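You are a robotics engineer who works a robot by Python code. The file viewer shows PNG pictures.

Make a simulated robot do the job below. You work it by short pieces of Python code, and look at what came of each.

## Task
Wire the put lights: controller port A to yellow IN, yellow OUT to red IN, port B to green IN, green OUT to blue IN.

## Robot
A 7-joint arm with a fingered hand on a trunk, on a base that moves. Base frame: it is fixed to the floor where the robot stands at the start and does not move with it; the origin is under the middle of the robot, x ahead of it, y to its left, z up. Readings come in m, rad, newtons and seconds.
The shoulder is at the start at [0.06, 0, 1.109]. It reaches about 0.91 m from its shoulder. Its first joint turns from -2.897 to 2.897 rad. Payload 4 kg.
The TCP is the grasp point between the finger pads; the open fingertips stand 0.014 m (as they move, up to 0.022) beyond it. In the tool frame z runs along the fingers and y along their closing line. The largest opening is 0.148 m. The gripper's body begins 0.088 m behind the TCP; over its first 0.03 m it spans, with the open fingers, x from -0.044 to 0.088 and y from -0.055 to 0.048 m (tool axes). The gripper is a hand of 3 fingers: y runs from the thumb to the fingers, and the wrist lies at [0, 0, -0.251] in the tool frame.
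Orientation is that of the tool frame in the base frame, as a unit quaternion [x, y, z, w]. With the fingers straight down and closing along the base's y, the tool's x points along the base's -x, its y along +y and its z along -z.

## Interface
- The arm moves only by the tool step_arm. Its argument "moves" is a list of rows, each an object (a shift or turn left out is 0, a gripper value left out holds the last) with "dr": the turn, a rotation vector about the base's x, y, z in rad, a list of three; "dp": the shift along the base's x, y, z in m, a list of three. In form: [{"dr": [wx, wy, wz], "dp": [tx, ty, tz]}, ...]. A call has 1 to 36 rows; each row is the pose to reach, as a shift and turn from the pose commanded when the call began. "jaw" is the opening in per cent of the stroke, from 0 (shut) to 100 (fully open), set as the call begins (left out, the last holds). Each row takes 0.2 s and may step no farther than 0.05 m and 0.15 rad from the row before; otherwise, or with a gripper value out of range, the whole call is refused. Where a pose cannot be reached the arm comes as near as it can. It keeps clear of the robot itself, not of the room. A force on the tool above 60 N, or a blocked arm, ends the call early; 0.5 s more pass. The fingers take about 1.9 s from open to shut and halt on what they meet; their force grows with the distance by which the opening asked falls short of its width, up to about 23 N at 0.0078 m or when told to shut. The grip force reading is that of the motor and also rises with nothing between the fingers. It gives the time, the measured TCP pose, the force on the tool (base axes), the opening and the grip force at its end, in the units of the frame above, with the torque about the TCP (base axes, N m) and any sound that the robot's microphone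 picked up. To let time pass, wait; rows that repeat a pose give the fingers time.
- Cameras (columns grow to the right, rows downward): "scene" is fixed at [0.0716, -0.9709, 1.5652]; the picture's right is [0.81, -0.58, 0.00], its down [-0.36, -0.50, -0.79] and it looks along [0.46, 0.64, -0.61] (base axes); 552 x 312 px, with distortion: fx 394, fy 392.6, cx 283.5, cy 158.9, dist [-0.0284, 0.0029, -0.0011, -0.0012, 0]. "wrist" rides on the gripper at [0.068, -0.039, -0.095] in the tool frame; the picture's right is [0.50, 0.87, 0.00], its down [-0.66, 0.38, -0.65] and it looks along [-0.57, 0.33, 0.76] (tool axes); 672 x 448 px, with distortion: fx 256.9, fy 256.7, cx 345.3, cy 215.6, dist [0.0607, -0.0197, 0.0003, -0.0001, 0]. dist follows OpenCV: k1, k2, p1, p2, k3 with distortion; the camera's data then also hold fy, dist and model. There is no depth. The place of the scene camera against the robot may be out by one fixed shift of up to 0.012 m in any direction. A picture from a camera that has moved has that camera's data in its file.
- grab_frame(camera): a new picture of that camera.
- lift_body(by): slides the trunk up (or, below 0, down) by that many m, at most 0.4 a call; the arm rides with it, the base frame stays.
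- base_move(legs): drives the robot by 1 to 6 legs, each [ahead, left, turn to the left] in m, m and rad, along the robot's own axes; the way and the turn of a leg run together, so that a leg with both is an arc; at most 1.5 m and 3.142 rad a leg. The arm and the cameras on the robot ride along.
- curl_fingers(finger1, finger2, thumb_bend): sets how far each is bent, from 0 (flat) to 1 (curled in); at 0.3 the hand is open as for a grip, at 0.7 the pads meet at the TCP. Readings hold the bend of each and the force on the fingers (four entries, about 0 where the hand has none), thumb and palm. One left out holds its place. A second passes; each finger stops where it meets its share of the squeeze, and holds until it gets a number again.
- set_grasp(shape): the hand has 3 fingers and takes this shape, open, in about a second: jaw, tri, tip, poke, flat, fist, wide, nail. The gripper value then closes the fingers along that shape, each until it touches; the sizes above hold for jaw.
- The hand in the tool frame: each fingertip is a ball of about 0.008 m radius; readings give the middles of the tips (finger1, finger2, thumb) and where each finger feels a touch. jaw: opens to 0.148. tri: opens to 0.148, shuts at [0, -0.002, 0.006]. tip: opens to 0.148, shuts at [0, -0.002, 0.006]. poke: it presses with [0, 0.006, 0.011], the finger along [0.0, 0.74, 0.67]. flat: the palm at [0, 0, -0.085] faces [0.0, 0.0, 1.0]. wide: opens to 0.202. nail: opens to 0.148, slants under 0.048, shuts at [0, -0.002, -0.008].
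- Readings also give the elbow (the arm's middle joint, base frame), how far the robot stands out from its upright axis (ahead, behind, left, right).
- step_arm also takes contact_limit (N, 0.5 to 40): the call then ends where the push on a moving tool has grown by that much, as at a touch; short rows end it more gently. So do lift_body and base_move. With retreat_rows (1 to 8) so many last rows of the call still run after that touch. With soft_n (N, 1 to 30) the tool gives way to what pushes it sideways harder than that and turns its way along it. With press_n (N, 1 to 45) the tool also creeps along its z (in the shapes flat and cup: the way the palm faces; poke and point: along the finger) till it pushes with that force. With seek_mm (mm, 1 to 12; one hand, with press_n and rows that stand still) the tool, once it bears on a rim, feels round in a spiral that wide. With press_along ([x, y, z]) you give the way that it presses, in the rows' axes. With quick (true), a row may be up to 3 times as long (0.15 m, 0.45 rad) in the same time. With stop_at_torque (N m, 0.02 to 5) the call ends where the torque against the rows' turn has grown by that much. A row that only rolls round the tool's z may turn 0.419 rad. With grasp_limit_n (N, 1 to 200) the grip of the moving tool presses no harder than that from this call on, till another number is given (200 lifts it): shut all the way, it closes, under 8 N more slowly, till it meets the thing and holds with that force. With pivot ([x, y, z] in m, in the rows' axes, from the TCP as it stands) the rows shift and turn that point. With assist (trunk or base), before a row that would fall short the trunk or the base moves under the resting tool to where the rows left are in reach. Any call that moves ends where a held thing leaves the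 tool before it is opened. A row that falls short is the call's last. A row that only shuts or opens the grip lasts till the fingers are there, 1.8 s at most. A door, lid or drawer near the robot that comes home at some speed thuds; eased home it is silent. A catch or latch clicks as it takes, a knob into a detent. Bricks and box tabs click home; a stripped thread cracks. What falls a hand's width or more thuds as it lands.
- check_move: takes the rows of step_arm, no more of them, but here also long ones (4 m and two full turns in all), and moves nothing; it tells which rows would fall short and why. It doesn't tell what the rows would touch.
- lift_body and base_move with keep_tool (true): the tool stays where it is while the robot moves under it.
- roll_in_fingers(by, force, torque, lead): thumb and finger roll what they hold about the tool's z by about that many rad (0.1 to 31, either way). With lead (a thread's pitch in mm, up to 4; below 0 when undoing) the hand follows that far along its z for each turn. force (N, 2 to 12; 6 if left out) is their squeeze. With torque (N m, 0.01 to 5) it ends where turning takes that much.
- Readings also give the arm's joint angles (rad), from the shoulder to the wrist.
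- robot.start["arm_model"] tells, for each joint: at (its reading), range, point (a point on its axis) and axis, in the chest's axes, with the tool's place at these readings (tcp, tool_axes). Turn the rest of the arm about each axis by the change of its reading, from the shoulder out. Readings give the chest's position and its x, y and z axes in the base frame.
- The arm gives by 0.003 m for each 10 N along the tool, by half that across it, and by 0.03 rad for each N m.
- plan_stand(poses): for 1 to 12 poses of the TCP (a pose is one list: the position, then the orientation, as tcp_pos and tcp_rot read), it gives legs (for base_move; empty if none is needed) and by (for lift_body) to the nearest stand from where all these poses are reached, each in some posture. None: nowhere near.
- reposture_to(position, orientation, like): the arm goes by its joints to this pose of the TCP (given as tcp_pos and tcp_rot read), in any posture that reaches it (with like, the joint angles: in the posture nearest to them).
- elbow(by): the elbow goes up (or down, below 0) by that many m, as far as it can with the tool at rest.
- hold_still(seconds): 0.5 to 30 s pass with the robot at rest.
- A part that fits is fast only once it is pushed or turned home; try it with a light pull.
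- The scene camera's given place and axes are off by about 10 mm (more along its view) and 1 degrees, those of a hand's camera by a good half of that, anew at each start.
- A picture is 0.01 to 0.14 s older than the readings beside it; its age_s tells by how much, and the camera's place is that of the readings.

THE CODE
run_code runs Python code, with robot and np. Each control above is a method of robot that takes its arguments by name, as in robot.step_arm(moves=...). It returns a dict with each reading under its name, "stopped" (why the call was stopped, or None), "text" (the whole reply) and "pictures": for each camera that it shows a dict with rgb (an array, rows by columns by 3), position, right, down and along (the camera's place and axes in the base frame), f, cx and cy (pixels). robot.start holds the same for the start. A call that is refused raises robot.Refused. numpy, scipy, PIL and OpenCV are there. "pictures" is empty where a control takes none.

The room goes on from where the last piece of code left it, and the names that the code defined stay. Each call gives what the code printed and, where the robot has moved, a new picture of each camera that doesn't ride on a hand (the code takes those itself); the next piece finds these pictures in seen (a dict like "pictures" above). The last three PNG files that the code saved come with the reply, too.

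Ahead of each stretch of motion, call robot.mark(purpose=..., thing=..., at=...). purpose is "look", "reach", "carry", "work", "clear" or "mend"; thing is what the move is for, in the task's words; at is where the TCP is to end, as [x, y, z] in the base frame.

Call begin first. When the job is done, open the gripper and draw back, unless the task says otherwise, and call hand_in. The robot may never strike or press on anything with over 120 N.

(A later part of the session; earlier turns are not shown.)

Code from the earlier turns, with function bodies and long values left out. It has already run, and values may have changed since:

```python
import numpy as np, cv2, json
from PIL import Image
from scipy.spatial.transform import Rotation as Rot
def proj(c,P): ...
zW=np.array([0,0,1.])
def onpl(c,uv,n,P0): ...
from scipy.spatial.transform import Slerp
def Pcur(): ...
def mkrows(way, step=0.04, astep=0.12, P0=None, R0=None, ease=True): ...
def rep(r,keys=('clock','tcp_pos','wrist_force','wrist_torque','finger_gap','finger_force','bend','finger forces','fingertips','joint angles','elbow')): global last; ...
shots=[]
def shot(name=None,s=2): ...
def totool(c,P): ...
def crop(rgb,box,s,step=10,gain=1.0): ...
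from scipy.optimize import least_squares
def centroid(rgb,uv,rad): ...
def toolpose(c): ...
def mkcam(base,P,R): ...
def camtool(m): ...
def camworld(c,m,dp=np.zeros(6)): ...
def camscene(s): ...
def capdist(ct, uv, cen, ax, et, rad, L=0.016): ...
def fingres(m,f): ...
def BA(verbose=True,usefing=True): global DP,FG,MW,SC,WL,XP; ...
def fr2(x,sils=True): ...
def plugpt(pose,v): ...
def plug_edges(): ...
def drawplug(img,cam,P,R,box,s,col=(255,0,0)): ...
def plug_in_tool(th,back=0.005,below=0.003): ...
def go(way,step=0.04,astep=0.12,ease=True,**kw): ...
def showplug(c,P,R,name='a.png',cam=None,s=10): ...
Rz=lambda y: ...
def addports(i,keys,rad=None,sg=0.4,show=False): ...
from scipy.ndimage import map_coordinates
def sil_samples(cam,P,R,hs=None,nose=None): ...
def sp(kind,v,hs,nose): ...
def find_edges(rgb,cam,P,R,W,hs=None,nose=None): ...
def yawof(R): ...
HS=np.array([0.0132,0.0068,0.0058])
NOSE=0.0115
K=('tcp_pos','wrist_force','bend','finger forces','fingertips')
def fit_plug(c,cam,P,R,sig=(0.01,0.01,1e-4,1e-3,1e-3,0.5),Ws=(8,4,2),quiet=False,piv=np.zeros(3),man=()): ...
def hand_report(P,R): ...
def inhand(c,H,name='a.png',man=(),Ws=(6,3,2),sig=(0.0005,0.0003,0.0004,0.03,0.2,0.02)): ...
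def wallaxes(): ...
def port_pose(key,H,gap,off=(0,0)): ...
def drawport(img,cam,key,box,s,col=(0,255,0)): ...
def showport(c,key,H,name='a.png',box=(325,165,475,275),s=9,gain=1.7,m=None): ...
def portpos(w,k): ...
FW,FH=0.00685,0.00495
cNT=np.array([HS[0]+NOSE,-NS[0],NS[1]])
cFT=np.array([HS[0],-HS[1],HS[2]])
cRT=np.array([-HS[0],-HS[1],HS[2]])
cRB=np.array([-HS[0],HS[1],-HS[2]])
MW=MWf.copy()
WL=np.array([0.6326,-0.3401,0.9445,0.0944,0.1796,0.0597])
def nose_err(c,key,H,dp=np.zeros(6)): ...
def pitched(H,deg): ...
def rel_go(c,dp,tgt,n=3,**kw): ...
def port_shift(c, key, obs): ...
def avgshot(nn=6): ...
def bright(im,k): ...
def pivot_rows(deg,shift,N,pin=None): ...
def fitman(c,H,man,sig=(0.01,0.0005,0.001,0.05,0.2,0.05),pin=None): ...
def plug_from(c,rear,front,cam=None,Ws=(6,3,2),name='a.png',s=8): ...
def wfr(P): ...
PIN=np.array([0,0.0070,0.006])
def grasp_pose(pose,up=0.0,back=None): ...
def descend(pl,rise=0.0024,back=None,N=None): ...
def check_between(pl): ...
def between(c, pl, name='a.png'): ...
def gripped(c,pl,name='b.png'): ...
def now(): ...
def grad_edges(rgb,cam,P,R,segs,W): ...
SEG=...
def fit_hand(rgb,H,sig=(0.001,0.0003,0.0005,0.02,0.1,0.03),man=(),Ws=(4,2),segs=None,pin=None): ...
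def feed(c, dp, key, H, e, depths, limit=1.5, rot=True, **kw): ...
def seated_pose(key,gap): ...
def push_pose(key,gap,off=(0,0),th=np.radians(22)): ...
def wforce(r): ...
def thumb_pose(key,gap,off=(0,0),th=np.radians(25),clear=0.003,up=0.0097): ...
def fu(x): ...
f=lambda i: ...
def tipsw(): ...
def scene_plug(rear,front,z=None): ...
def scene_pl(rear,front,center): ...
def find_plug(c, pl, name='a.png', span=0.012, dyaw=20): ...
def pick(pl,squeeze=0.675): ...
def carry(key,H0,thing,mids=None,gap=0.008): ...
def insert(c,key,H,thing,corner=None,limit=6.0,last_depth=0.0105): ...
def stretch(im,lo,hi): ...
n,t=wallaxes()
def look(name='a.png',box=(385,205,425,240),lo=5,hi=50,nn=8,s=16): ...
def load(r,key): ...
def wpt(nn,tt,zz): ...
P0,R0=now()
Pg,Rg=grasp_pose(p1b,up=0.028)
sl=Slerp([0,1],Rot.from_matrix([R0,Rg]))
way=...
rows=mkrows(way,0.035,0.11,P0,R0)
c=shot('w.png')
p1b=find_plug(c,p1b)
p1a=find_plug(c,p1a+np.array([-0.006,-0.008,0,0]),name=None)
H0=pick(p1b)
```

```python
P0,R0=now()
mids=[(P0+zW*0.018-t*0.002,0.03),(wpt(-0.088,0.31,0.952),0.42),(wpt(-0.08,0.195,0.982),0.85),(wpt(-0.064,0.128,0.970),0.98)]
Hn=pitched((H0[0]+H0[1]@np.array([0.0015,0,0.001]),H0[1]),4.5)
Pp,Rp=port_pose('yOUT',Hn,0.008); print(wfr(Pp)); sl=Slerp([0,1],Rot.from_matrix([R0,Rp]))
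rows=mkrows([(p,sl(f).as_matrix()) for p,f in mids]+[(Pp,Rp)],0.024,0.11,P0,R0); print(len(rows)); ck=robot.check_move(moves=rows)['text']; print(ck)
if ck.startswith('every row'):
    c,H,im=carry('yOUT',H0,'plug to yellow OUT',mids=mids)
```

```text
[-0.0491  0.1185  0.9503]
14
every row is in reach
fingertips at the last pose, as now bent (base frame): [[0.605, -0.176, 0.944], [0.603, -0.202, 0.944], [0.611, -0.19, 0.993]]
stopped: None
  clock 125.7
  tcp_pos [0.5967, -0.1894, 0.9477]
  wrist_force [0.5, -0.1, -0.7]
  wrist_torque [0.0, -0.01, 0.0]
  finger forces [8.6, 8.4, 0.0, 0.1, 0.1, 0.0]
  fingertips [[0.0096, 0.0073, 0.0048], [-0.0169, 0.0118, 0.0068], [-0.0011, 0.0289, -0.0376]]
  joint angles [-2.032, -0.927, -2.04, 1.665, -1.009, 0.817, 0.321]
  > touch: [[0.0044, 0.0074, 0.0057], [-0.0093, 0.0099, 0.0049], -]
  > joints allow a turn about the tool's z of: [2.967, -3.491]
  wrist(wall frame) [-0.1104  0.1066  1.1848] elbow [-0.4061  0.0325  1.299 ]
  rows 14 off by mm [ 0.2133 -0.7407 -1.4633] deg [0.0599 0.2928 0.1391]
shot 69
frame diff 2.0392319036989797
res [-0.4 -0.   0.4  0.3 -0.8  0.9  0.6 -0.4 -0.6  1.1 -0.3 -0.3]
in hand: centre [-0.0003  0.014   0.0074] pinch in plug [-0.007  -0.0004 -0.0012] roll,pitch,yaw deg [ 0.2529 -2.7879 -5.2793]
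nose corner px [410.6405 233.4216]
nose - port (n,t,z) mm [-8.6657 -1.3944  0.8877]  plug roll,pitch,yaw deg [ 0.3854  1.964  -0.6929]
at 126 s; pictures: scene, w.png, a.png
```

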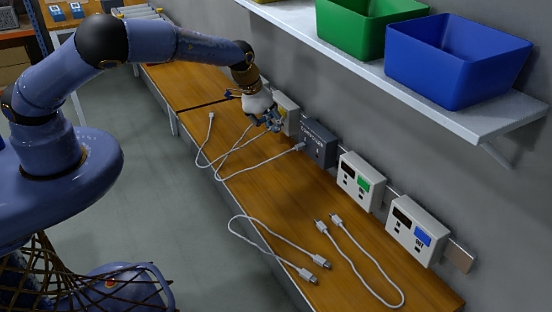

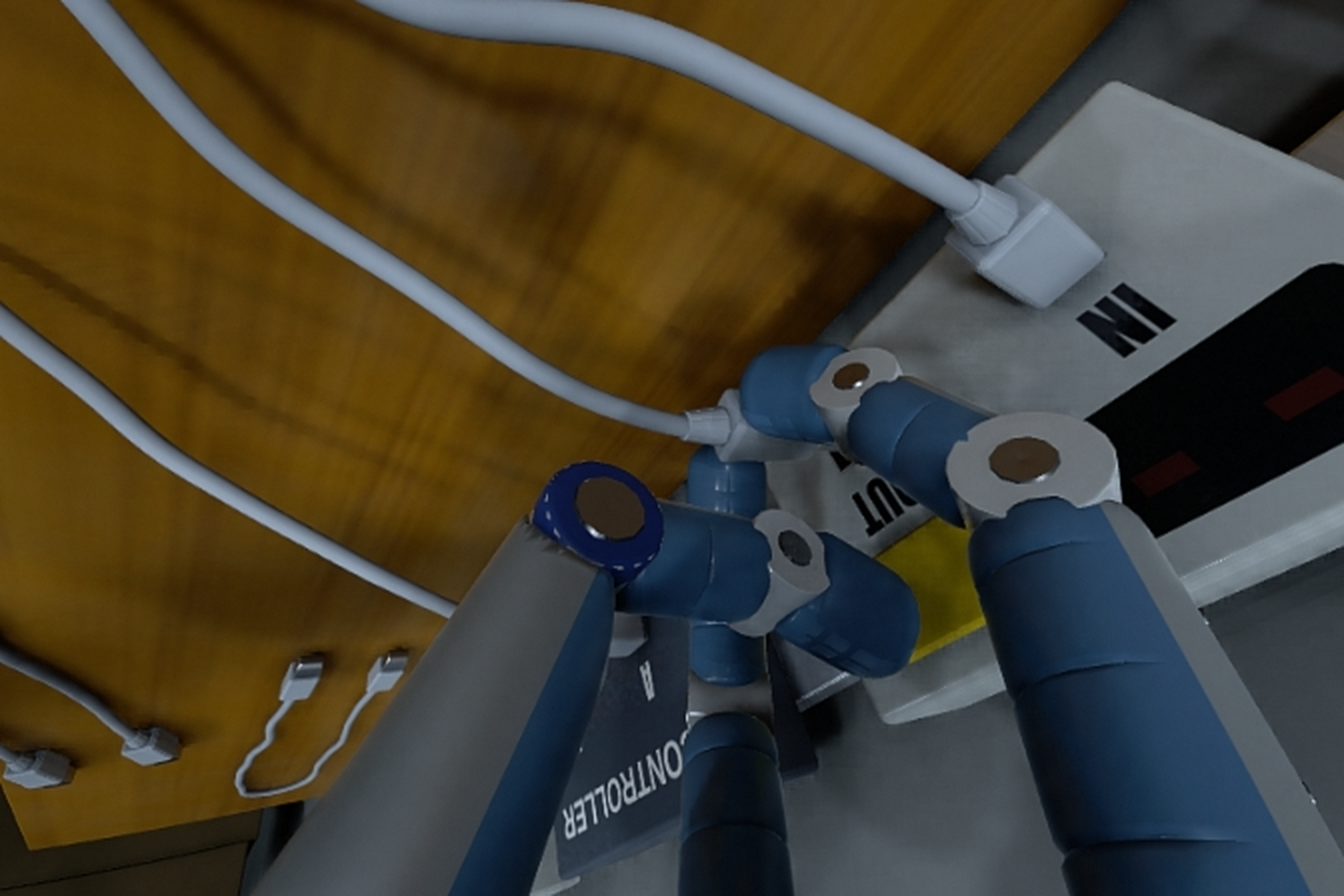

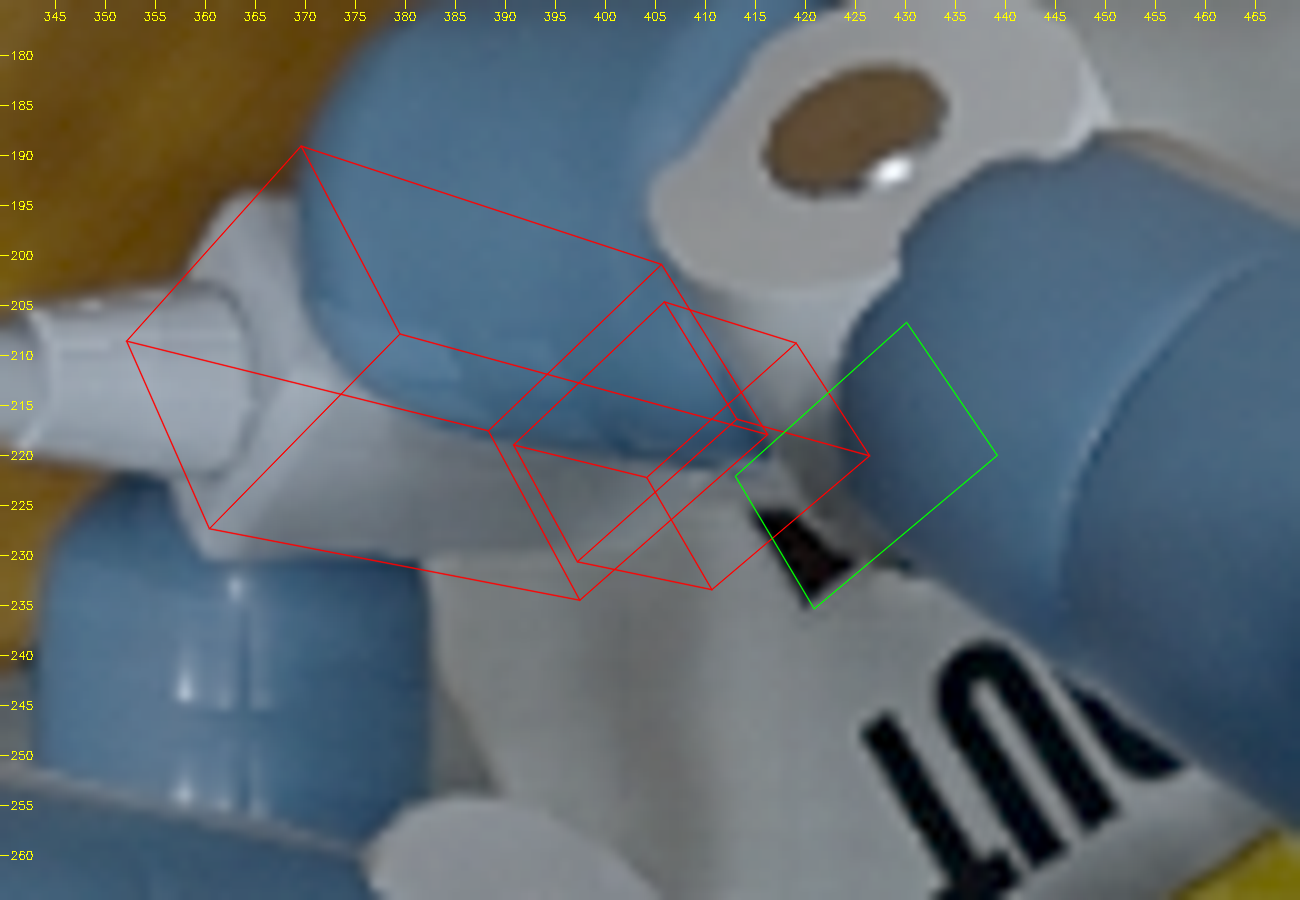

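```python
im=avgshot(12); c['avg']=im
A=crop(stretch(im,20,110),np.array((340,185,435,245)),14,step=5)
Image.fromarray(A).save('a.png')
print(SEG)
```

```text
frame diff 1.175899721867914
[([-0.011, np.float64(-0.0068), np.float64(0.0058)], [0.011, np.float64(-0.0068), np.float64(0.0058)], 1, 12), ([np.float64(0.0132), -0.0055, np.float64(0.0058)], [np.float64(0.0132), 0.001, np.float64(0.0058)], 1, 6), ([np.float64(-0.0132), 0.0035, np.float64(-0.0058)], [np.float64(-0.0132), 0.006, np.float64(-0.0058)], 1, 3), ([np.float64(-0.0132), np.float64(-0.0068), 0.001], [np.float64(-0.0132), np.float64(-0.0068), 0.0045], 1, 3), ([-0.012, np.float64(0.0068), np.float64(-0.0058)], [-0.0105, np.float64(0.0068), np.float64(-0.0058)], 1, 2)]
at 126 s; pictures: a.png
```

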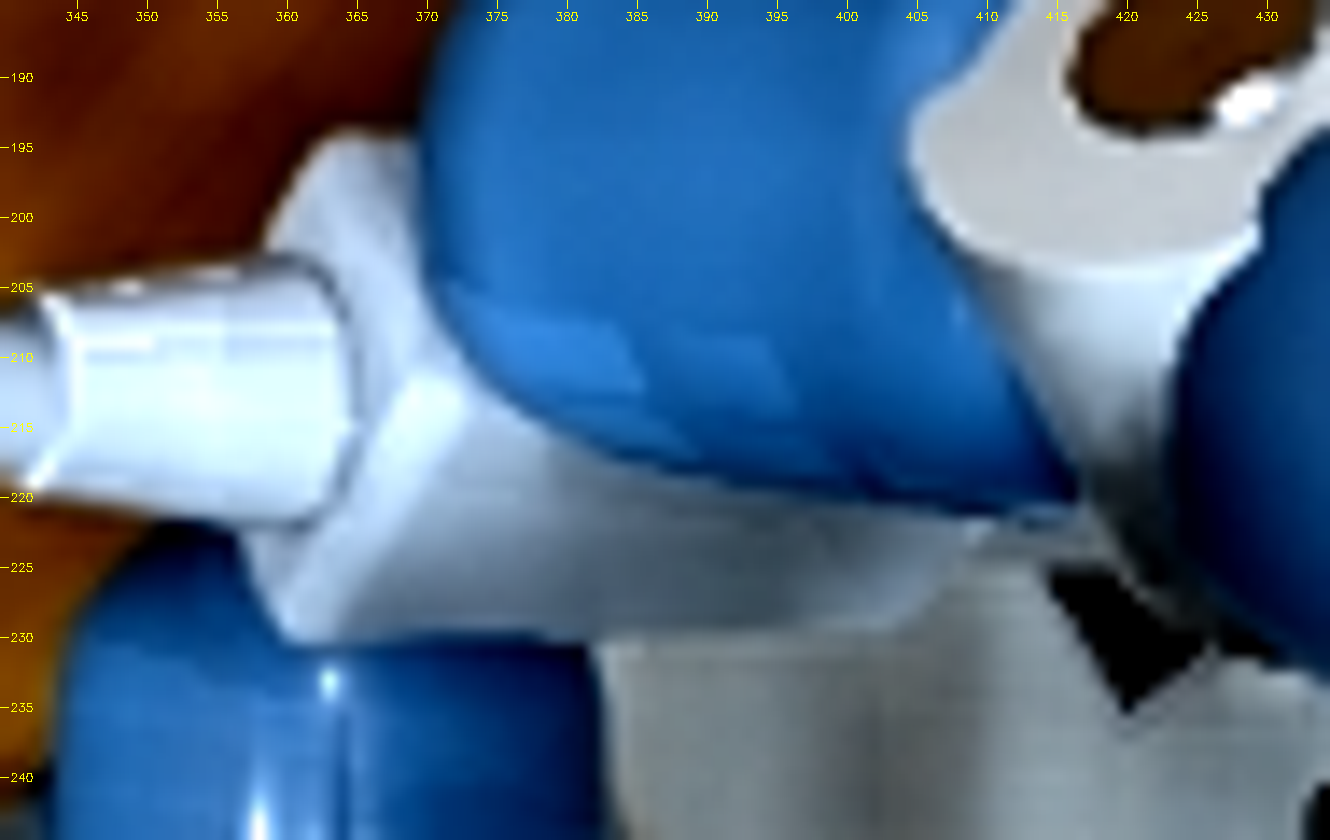

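```python
def fit_man(H,man,edges=(),sig=(0.003,0.003,0.002,0.05,0.2,0.3),pin=None,touch=None):
    # man: [(point of plug, uv)], edges: [(p,q,uv)] uv lies on the line p-q
    P,R=H; cam=camtool(MW); sig=np.array(sig); piv=R.T@((PIN if pin is None else pin)-P)
    def pose(x):
        Rd=Rot.from_rotvec(x[3:]).as_matrix(); return P+R@(x[:3]+piv-Rd@piv),R@Rd
    def fu(x):
        Q,RR=pose(x); out=[(proj(cam,Q+RR@np.array(v))[0]-uv)/0.7 for v,uv in man]
        for p,q,uv in edges:
            a_,b_=proj(cam,[Q+RR@np.array(p),Q+RR@np.array(q)]); d=(b_-a_)/np.linalg.norm(b_-a_); out.append([np.cross(d,np.array(uv)-a_)/0.5])
        if touch is not None: out.append([(RR.T@(touch-Q))[1]/0.0007])
        return np.concatenate(out+[x/sig])
    so=least_squares(fu,np.zeros(6),x_scale=[1e-3]*3+[0.03]*3); print('res',np.round(so.fun,1)); Hh=pose(so.x); hand_report(*Hh); print('nose corner px',proj(cam,Hh[0]+Hh[1]@cNT)[0]); return Hh
cRL=np.array([-HS[0],HS[1],HS[2]])
tm=np.array([-0.0031,0.009,0.0053])
Hg=(Hn[0]+np.array([-0.004,0.003,0]),Hn[1])
H=fit_man(Hg,[(cRT,(360.0,230.8)),(cFT,(403.5,229.4)),(cRB,(363,193.3)),(cRL,(370.5,211.5))],edges=[(cNT,cNT-[0.011,0,0],(416.5,224.8)),(cRT,cFT,(380,230.2)),(cFT,cFT*[1,-1,1],(409.8,222))],pin=tm,touch=tm)
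e=nose_err(c,'yOUT',H); c['rgb']=im.astype(np.uint8); showport(c,'yOUT',H,box=(335,175,465,265),s=10)
```

```text
res [-0.2 -0.3  0.6 -0.2 -0.8  0.2  0.8  0.3  0.6  0.4  0.4  0.  -0.4 -0.1 -0.1  0.3  0.   0.9]
in hand: centre [-0.0016  0.0152  0.0102] pinch in plug [-0.0087  0.0034  0.0011] roll,pitch,yaw deg [-0.0421 -4.0837 11.2502]
nose corner px [420.3641 225.0349]
nose - port (n,t,z) mm [-7.408   4.5062 -0.706 ]  plug roll,pitch,yaw deg [ 0.8259  0.6127 15.8275]
at 126 s; pictures: a.png
```

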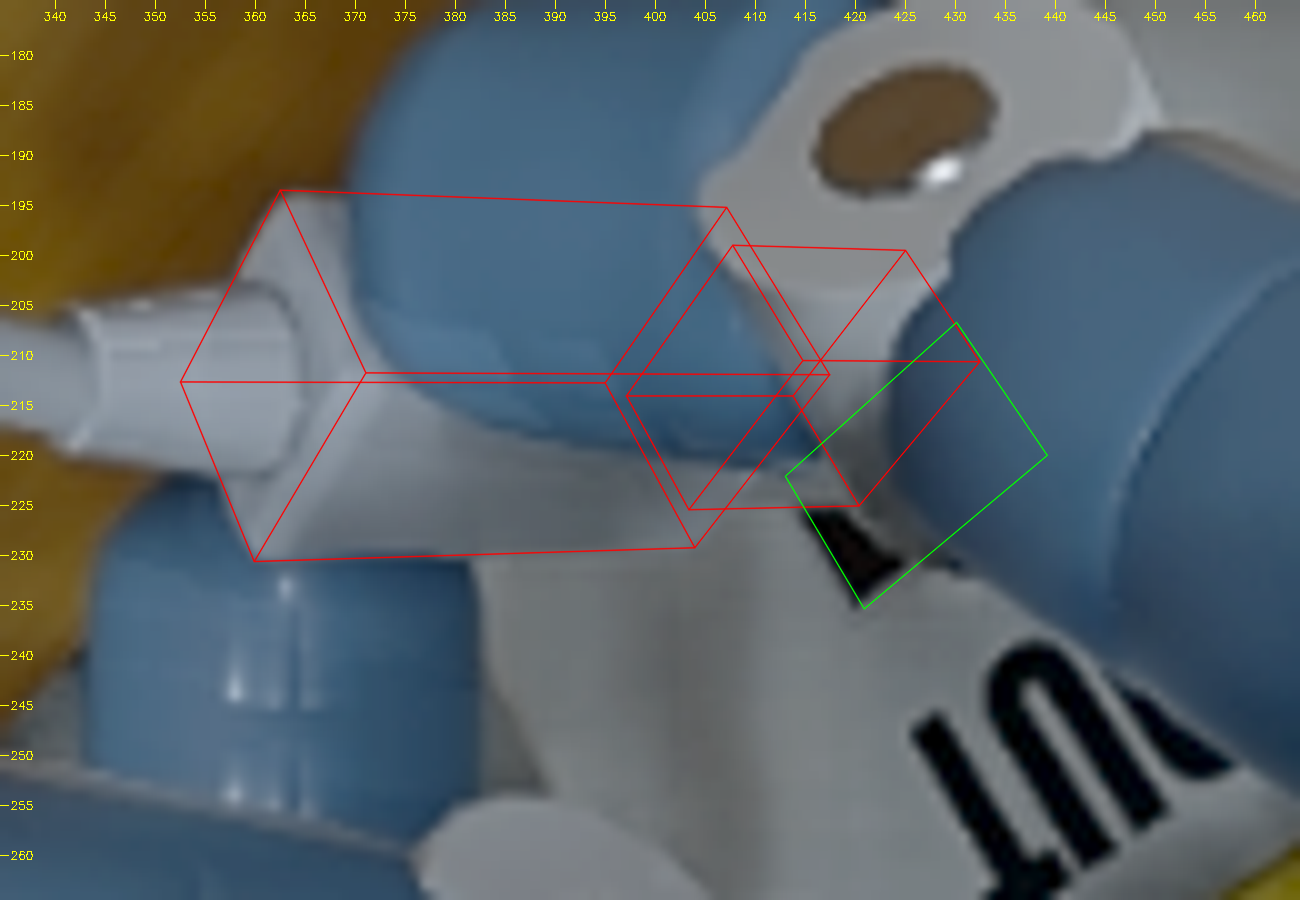

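```python
ps=port_shift(c,'yOUT',[((-1,1),(420.0,236.3))]); print(ps*1000)
e=nose_err(c,'yOUT',H)-ps
P,R=toolpose(c); v=-(R@(H[0]+H[1]@np.array([HS[0]+NOSE,0,0])))
w=Rot.from_matrix(Rz(-WL[3])@(R@H[1]).T).as_rotvec()
robot.mark(purpose='carry',thing='plug to yellow OUT',at=(Pcur()+Rot.from_rotvec(w).apply(v)-v-t*e[1]-zW*e[2]+n*(-0.0045-e[0])).tolist())
rows=[{'dp':(Rot.from_rotvec(w*f).apply(v)-v+f*(-t*e[1]-zW*e[2])+f*f*n*(-0.0045-e[0])).tolist(),'dr':(w*f).tolist()} for f in (0.3,0.7,1.0)]
r=rep(robot.step_arm(moves=rows),K); wforce(r)
c=shot(); im=avgshot(12); c['avg']=im
Image.fromarray(crop(stretch(im,15,110),np.array((340,185,440,245)),13,step=5)).save('b.png')
e=nose_err(c,'yOUT',H); c['rgb']=im.astype(np.uint8); showport(c,'yOUT',H,box=(335,175,465,265),s=10)
```

```text
[ 0.     -0.7661  0.1069]
nose - port (n,t,z) mm [-7.408   4.5062 -0.706 ]  plug roll,pitch,yaw deg [ 0.8259  0.6127 15.8275]
stopped: None
  tcp_pos [0.6007, -0.1834, 0.9473]
  wrist_force [-1.1, 0.1, -0.7]
  bend [0.68, 0.64, 1.0]
  finger forces [8.6, 8.5, 0.0, 0.1, 0.0, 0.0]
  fingertips [[0.0096, 0.0073, 0.0048], [-0.0169, 0.0118, 0.0068], [-0.0011, 0.0289, -0.0376]]
  > touch: [[0.0053, 0.0081, 0.0057], [-0.0103, 0.0103, 0.0058], -]
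  > joints allow a turn about the tool's z of: [2.443, -3.84]
  wrist(wall frame) [-0.1097  0.1399  1.1831] elbow [-0.3946  0.0644  1.3213]
  force n,t,z [-1.1 -0.  -0.7]
shot 70
frame diff 2.529754154265873
nose - port (n,t,z) mm [-5.2174 -1.9062 -1.9224]  plug roll,pitch,yaw deg [ 0.0275 -0.163  -0.3324]
at 127 s; pictures: scene, b.png, a.png
```

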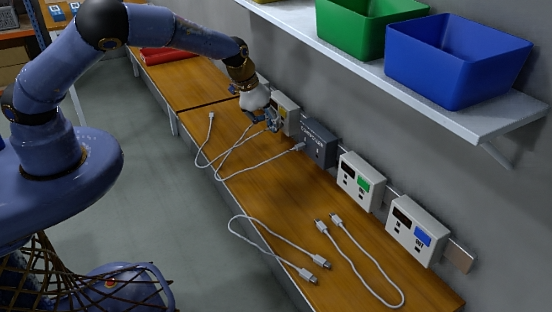

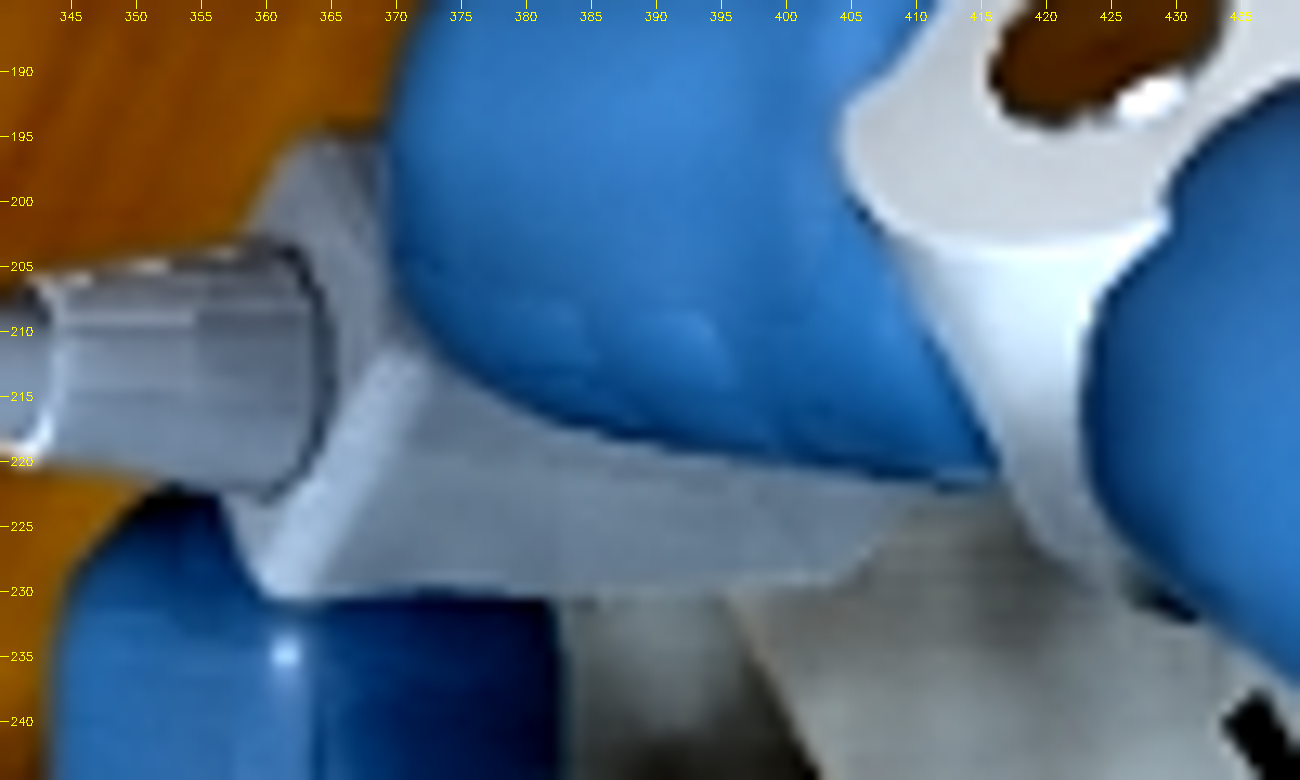

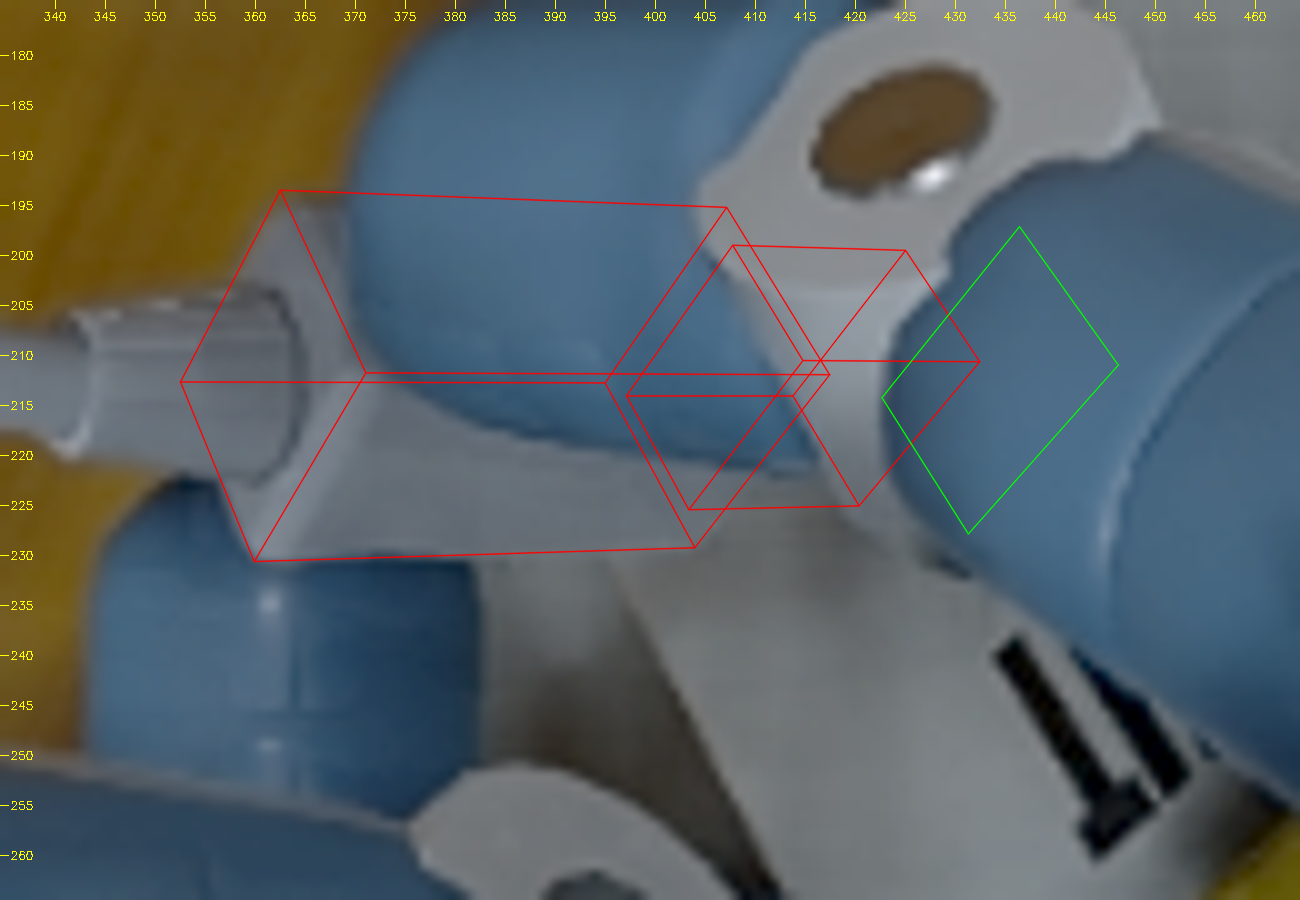

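```python
def facewarp(c,key,tr=(-0.03,0.03),zr=(-0.03,0.04),res=0.0002):
    n,t=wallaxes(); cw=camworld(c,MW); T,Z=np.meshgrid(np.arange(tr[1],tr[0],-res),np.arange(zr[1],zr[0],-res))
    pts=portpos(WL,key)+T.reshape(-1,1)*t+Z.reshape(-1,1)*zW; u=proj(cw,pts); im=c.get('avg',c['rgb']).astype(float)
    return np.dstack([map_coordinates(im[:,:,k],u[:,::-1].T,order=3,mode='nearest').reshape(T.shape) for k in range(3)])
def showface(cs_,key,name='a.png',s=2,lo=0,hi=130,**kw):
    ims=[]
    for c_ in cs_:
        a=np.ascontiguousarray(cv2.resize(stretch(facewarp(c_,key,**kw),lo,hi).astype(np.uint8),None,fx=s,fy=s,interpolation=cv2.INTER_CUBIC)); tr=kw.get('tr',(-0.03,0.03)); zr=kw.get('zr',(-0.03,0.04)); k=s/0.0002
        for mm in np.arange(-0.06,0.061,0.005):
            X=int((tr[1]-mm)*k); Y=int((zr[1]-mm)*k)
            cv2.line(a,(X,0),(X,6),(255,255,0),1); cv2.putText(a,'%d'%round(mm*1000),(X-8,18),0,0.35,(255,255,0)); cv2.line(a,(0,Y),(6,Y),(255,255,0),1); cv2.putText(a,'%d'%round(mm*1000),(8,Y+4),0,0.35,(255,255,0))
        cv2.rectangle(a,(int((tr[1]-FW)*k),int((zr[1]-FH)*k)),(int((tr[1]+FW)*k),int((zr[1]+FH)*k)),(0,255,0),1); ims.append(a)
    Image.fromarray(np.hstack(ims)).save(name)
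showface([shots[69],shots[70]],'yOUT',tr=(-0.036,0.02))
```

```text
at 127 s; pictures: a.png
```

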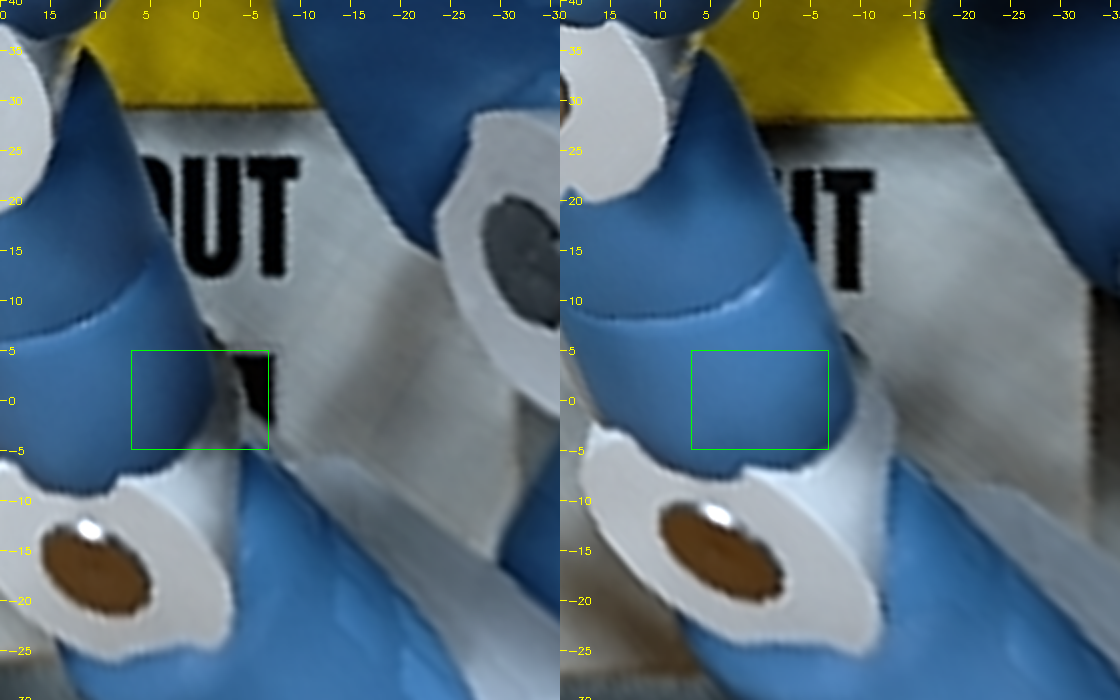

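```python
im=c['avg']
B=im[:,:,2]-im[:,:,0]
print('     ',np.arange(398,422))
for v in range(219,233): print(v,np.round(im[v,398:422].mean(1)).astype(int))
print()
for v in range(219,233): print(v,np.round(B[v,398:422]).astype(int))
Image.fromarray(np.hstack([crop(stretch(im,35,80),np.array((395,212,430,240)),20,step=5),crop(stretch(shots[69]['avg'],35,80),np.array((395,212,430,240)),20,step=5)])).save('a.png')
```

```text
[398 399 400 401 402 403 404 405 406 407 408 409 410 411 412 413 414 415 416 417 418 419 420 421]
219 [37 41 37 35 35 39 41 40 40 40 38 39 40 43 46 45 42 33 51 70 69 69 70 71]
220 [44 42 43 37 35 31 32 34 33 35 36 38 40 43 44 45 43 38 37 66 64 65 66 67]
221 [59 58 59 56 55 52 50 48 41 31 31 30 32 37 49 52 53 51 43 62 63 64 65 64]
222 [58 59 60 59 61 63 63 62 61 56 55 53 51 48 36 39 42 44 45 51 65 63 63 63]
223 [57 58 59 59 60 60 61 61 60 60 56 56 55 53 51 52 50 48 46 48 61 62 60 60]
224 [60 59 58 59 59 60 60 60 60 58 57 55 50 51 51 50 49 48 47 45 51 63 60 59]
225 [61 60 58 58 60 61 61 61 60 59 58 55 54 54 53 53 51 48 46 44 42 56 61 58]
226 [62 62 61 59 60 62 62 62 61 62 58 58 56 56 56 52 49 45 43 41 38 48 59 58]
227 [63 61 62 61 60 62 62 63 65 55 55 55 53 54 53 49 46 41 41 39 37 36 46 55]
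228 [62 62 62 63 61 62 63 61 52 53 55 55 54 54 53 51 48 44 43 41 39 38 38 42]
229 [66 66 67 69 65 66 59 53 47 51 52 52 51 52 51 50 47 43 42 41 38 38 39 41]
230 [63 59 57 55 53 54 50 49 49 52 52 52 52 54 54 53 49 45 44 43 41 41 42 44]
231 [59 55 53 51 50 51 51 52 51 51 51 51 52 54 54 52 50 47 44 44 42 43 44 46]
232 [58 54 53 51 51 51 51 52 53 53 52 53 53 54 55 53 50 46 44 42 43 43 44 48]

219 [37 38 38 38 38 39 39 39 40 41 42 43 45 46 47 47 44 38 28 20 16 15 15 15]
220 [28 30 31 32 32 33 33 34 34 35 37 38 39 40 41 42 40 36 28 20 16 15 14 15]
221 [20 21 22 23 24 25 25 26 27 28 29 30 31 31 33 33 32 30 24 18 15 14 14 14]
222 [16 17 17 18 18 19 19 19 20 20 20 20 20 21 22 22 22 20 17 14 13 14 14 14]
223 [15 15 16 16 16 16 16 16 16 16 15 13 12 12 12 13 13 12 10 10 11 13 13 13]
224 [16 16 16 15 15 15 15 16 15 14 12  9  8  7  7  7  7  7  6  6  8 11 13 14]
225 [16 15 16 15 15 16 16 15 14 12  9  6  5  5  5  5  4  4  4  4  6  9 12 14]
226 [16 16 16 16 15 15 15 15 13  9  6  5  4  4  4  3  3  2  2  2  4  7 11 12]
227 [15 16 15 15 15 15 14 13 10  7  5  4  4  4  4  3  2  2  2  2  3  5  8 10]
228 [15 15 14 15 14 13 12 10  7  5  4  4  4  4  4  3  3  2  2  2  2  3  5  8]
229 [12 12 12 11 11 10  9  6  4  4  4  4  4  4  3  3  4  3  3  2  2  3  4  6]
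230 [8 7 7 7 6 5 4 3 3 3 3 3 3 3 3 3 4 3 3 2 2 3 4 5]
231 [4 4 4 3 3 2 1 2 2 2 3 3 3 3 3 3 3 3 3 2 3 3 4 4]
232 [2 2 2 2 1 1 0 1 2 2 2 3 3 3 3 3 3 3 2 2 3 3 4 5]
at 127 s; pictures: a.png
```

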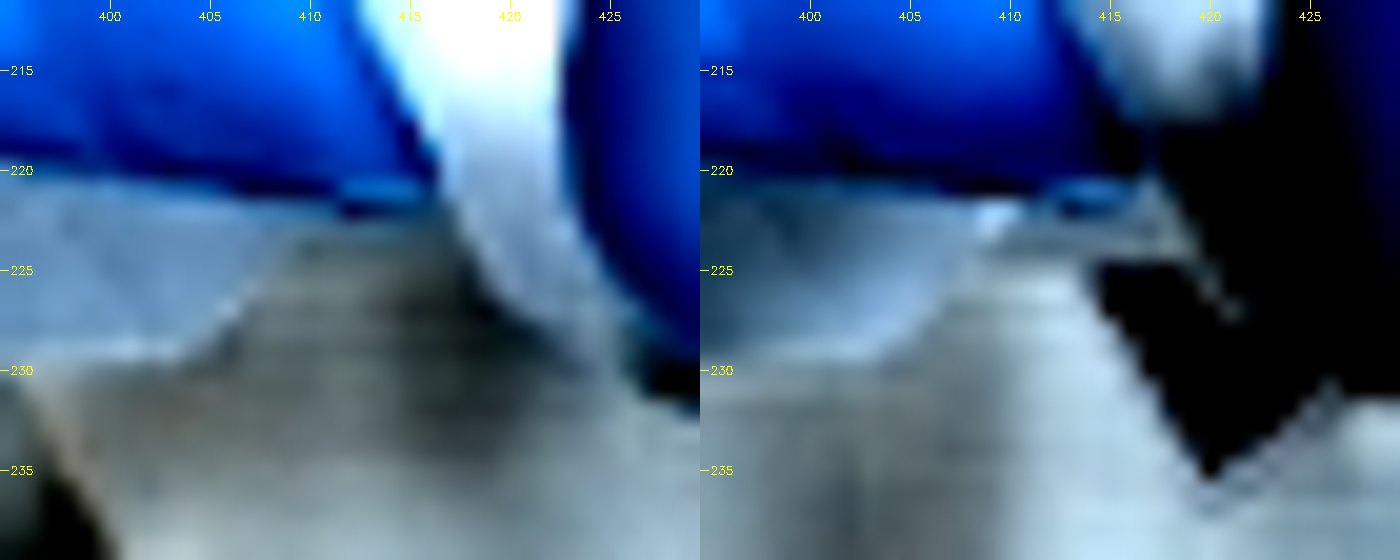

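```python
def showface2(cs_,key,name='a.png',tr=(-0.04,0.10),zr=(-0.035,0.065),res=0.0002,lo=0,hi=120,vert=True):
    ims=[]
    for c_ in cs_:
        a=np.ascontiguousarray(stretch(facewarp(c_,key,tr,zr,res),lo,hi).astype(np.uint8)); k=1/res
        for mm in np.arange(-0.12,0.121,0.01):
            X=int((tr[1]-mm)*k); Y=int((zr[1]-mm)*k)
            cv2.line(a,(X,0),(X,6),(255,255,0),1); cv2.putText(a,'%d'%round(mm*1000),(X-8,18),0,0.35,(255,255,0)); cv2.line(a,(0,Y),(6,Y),(255,255,0),1); cv2.putText(a,'%d'%round(mm*1000),(8,Y+4),0,0.35,(255,255,0))
        ims.append(a)
    Image.fromarray(np.vstack([np.hstack(ims[i:i+2]) for i in range(0,len(ims),2)])).save(name)
showface2([shots[69],shots[70],shots[58],shots[65]],'yOUT')
```

```text
at 127 s; pictures: a.png
```

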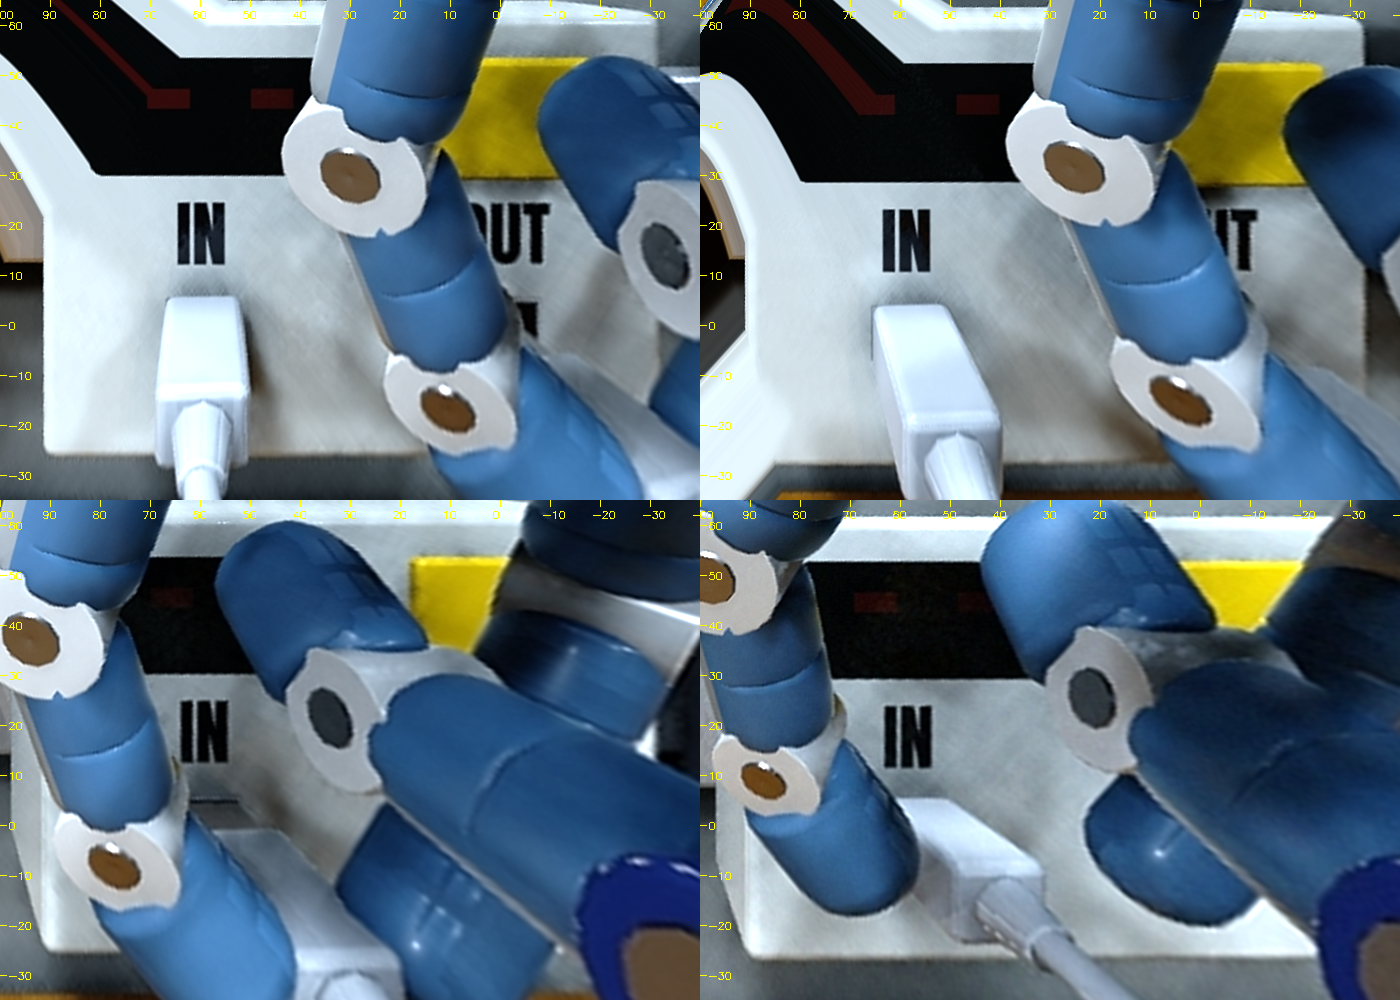

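```python
def app_err(c,key,nose_uv,hole_tz,gap):
    # nose's top right corner and the hole's (t,z in mm on the mapped face) -> offset of the nose from the hole's axis
    n,t=wallaxes(); cw=camworld(c,MW); p=onpl(cw,nose_uv,n,WL[:3]); d=p-cw['position']; d=d/(d@n); q=p-portpos(WL,key)
    a=np.array([q@t,q[2]])*1000-np.array(hole_tz); sl_=-np.array([d@t,d[2]])
    e=a+sl_*gap-np.array([0.65,-0.5]); print('apparent',a,'slope',sl_,'gap',gap,'-> error t,z',e); return np.r_[-gap,e]/1000
for g in (2.5,3.5,4.5): e=app_err(c,'yOUT',(420.5,224.7),(-8.9,3.2),g)
```

```text
apparent [-3.2633 -4.8122] slope [0.8757 0.6874] gap 2.5 -> error t,z [-1.724  -2.5937]
apparent [-3.2633 -4.8122] slope [0.8757 0.6874] gap 3.5 -> error t,z [-0.8482 -1.9063]
apparent [-3.2633 -4.8122] slope [0.8757 0.6874] gap 4.5 -> error t,z [ 0.0275 -1.2189]
at 127 s; pictures: none, as the robot has not moved
```

```python
robot.mark(purpose='work',thing='plug into yellow OUT',at=(Pcur()+n*0.009).tolist())
b=t*0.0010+zW*0.0021
rows=[{'dp':(b+n*d).tolist()} for d in (0.0008,0.0022,0.0036,0.005,0.0062)]
r=rep(robot.step_arm(moves=rows,contact_limit=2.5),K); wforce(r)
c=look(box=(390,205,435,240),lo=15,hi=90,s=14); nose_err(c,'yOUT',H)
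showface([shots[70],c],'yOUT',name='b.png',tr=(-0.036,0.02))
```

```text
stopped: None
  tcp_pos [0.6066, -0.183, 0.9498]
  wrist_force [-1.6, -0.2, 0.3]
  bend [0.69, 0.64, 1.0]
  finger forces [8.7, 9.0, 0.0, 0.0, 0.0, 0.0]
  fingertips [[0.0104, 0.0064, 0.0044], [-0.0169, 0.0118, 0.0068], [-0.0011, 0.0289, -0.0376]]
  > touch: [[0.004, 0.0074, 0.0063], [-0.0109, 0.0094, 0.0055], -]
  > joints allow a turn about the tool's z of: [2.443, -3.84]
  wrist(wall frame) [-0.1043  0.1404  1.1863] elbow [-0.3918  0.065   1.319 ]
  force n,t,z [-1.6 -0.4  0.3]
shot 71
frame diff 2.5060918898809526
nose - port (n,t,z) mm [ 0.4847 -0.5082  1.11  ]  plug roll,pitch,yaw deg [ 0.1347 -0.1584 -0.3319]
at 128 s; pictures: scene, a.png, b.png
```

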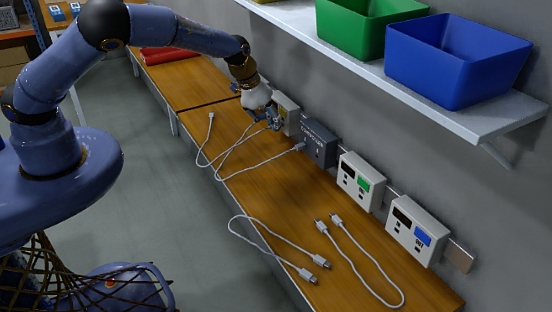

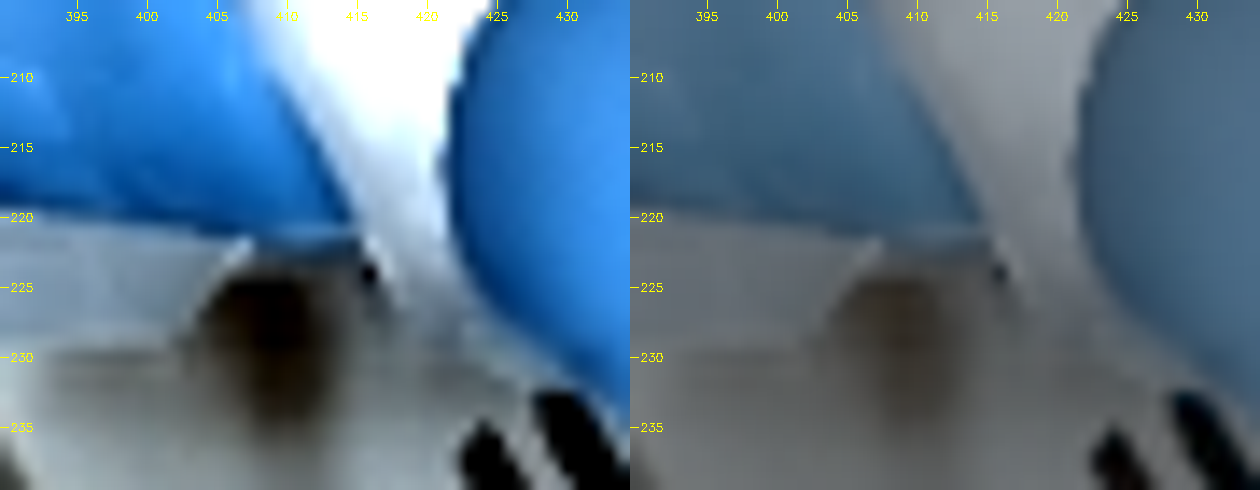

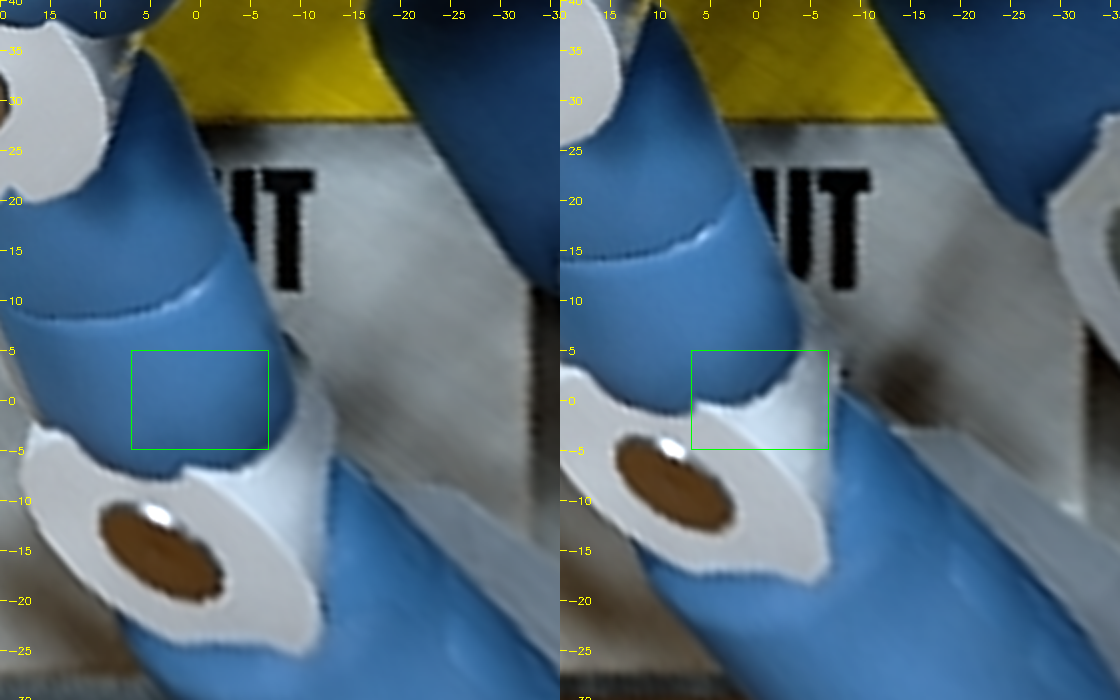

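```python
rows=[{'dp':(n*d).tolist()} for d in (0.002,0.004,0.006,0.007)]
r=rep(robot.step_arm(moves=rows,contact_limit=5.0),K); wforce(r); tipsw()
c=look(box=(385,205,430,240),lo=15,hi=90,s=14)
```

```text
stopped: None
  tcp_pos [0.6105, -0.1831, 0.95]
  wrist_force [-5.4, -0.1, -0.2]
  bend [0.7, 0.64, 1.0]
  finger forces [9.2, 9.3, 0.0, 0.0, 0.0, 0.0]
  fingertips [[0.009, 0.0054, 0.0038], [-0.017, 0.0094, 0.0064], [-0.0005, 0.028, -0.0379]]
  > touch: [[0.0043, 0.0063, 0.0063], [-0.0115, 0.0087, 0.0062], -]
  > joints allow a turn about the tool's z of: [2.443, -3.84]
  wrist(wall frame) [-0.099   0.1407  1.1843] elbow [-0.3879  0.0652  1.3138]
  force n,t,z [-5.4 -0.6 -0.2]
tips mid [-0.0272  0.1195  0.0028]
shot 72
frame diff 5.701621403769841
at 130 s; pictures: scene, a.png
```

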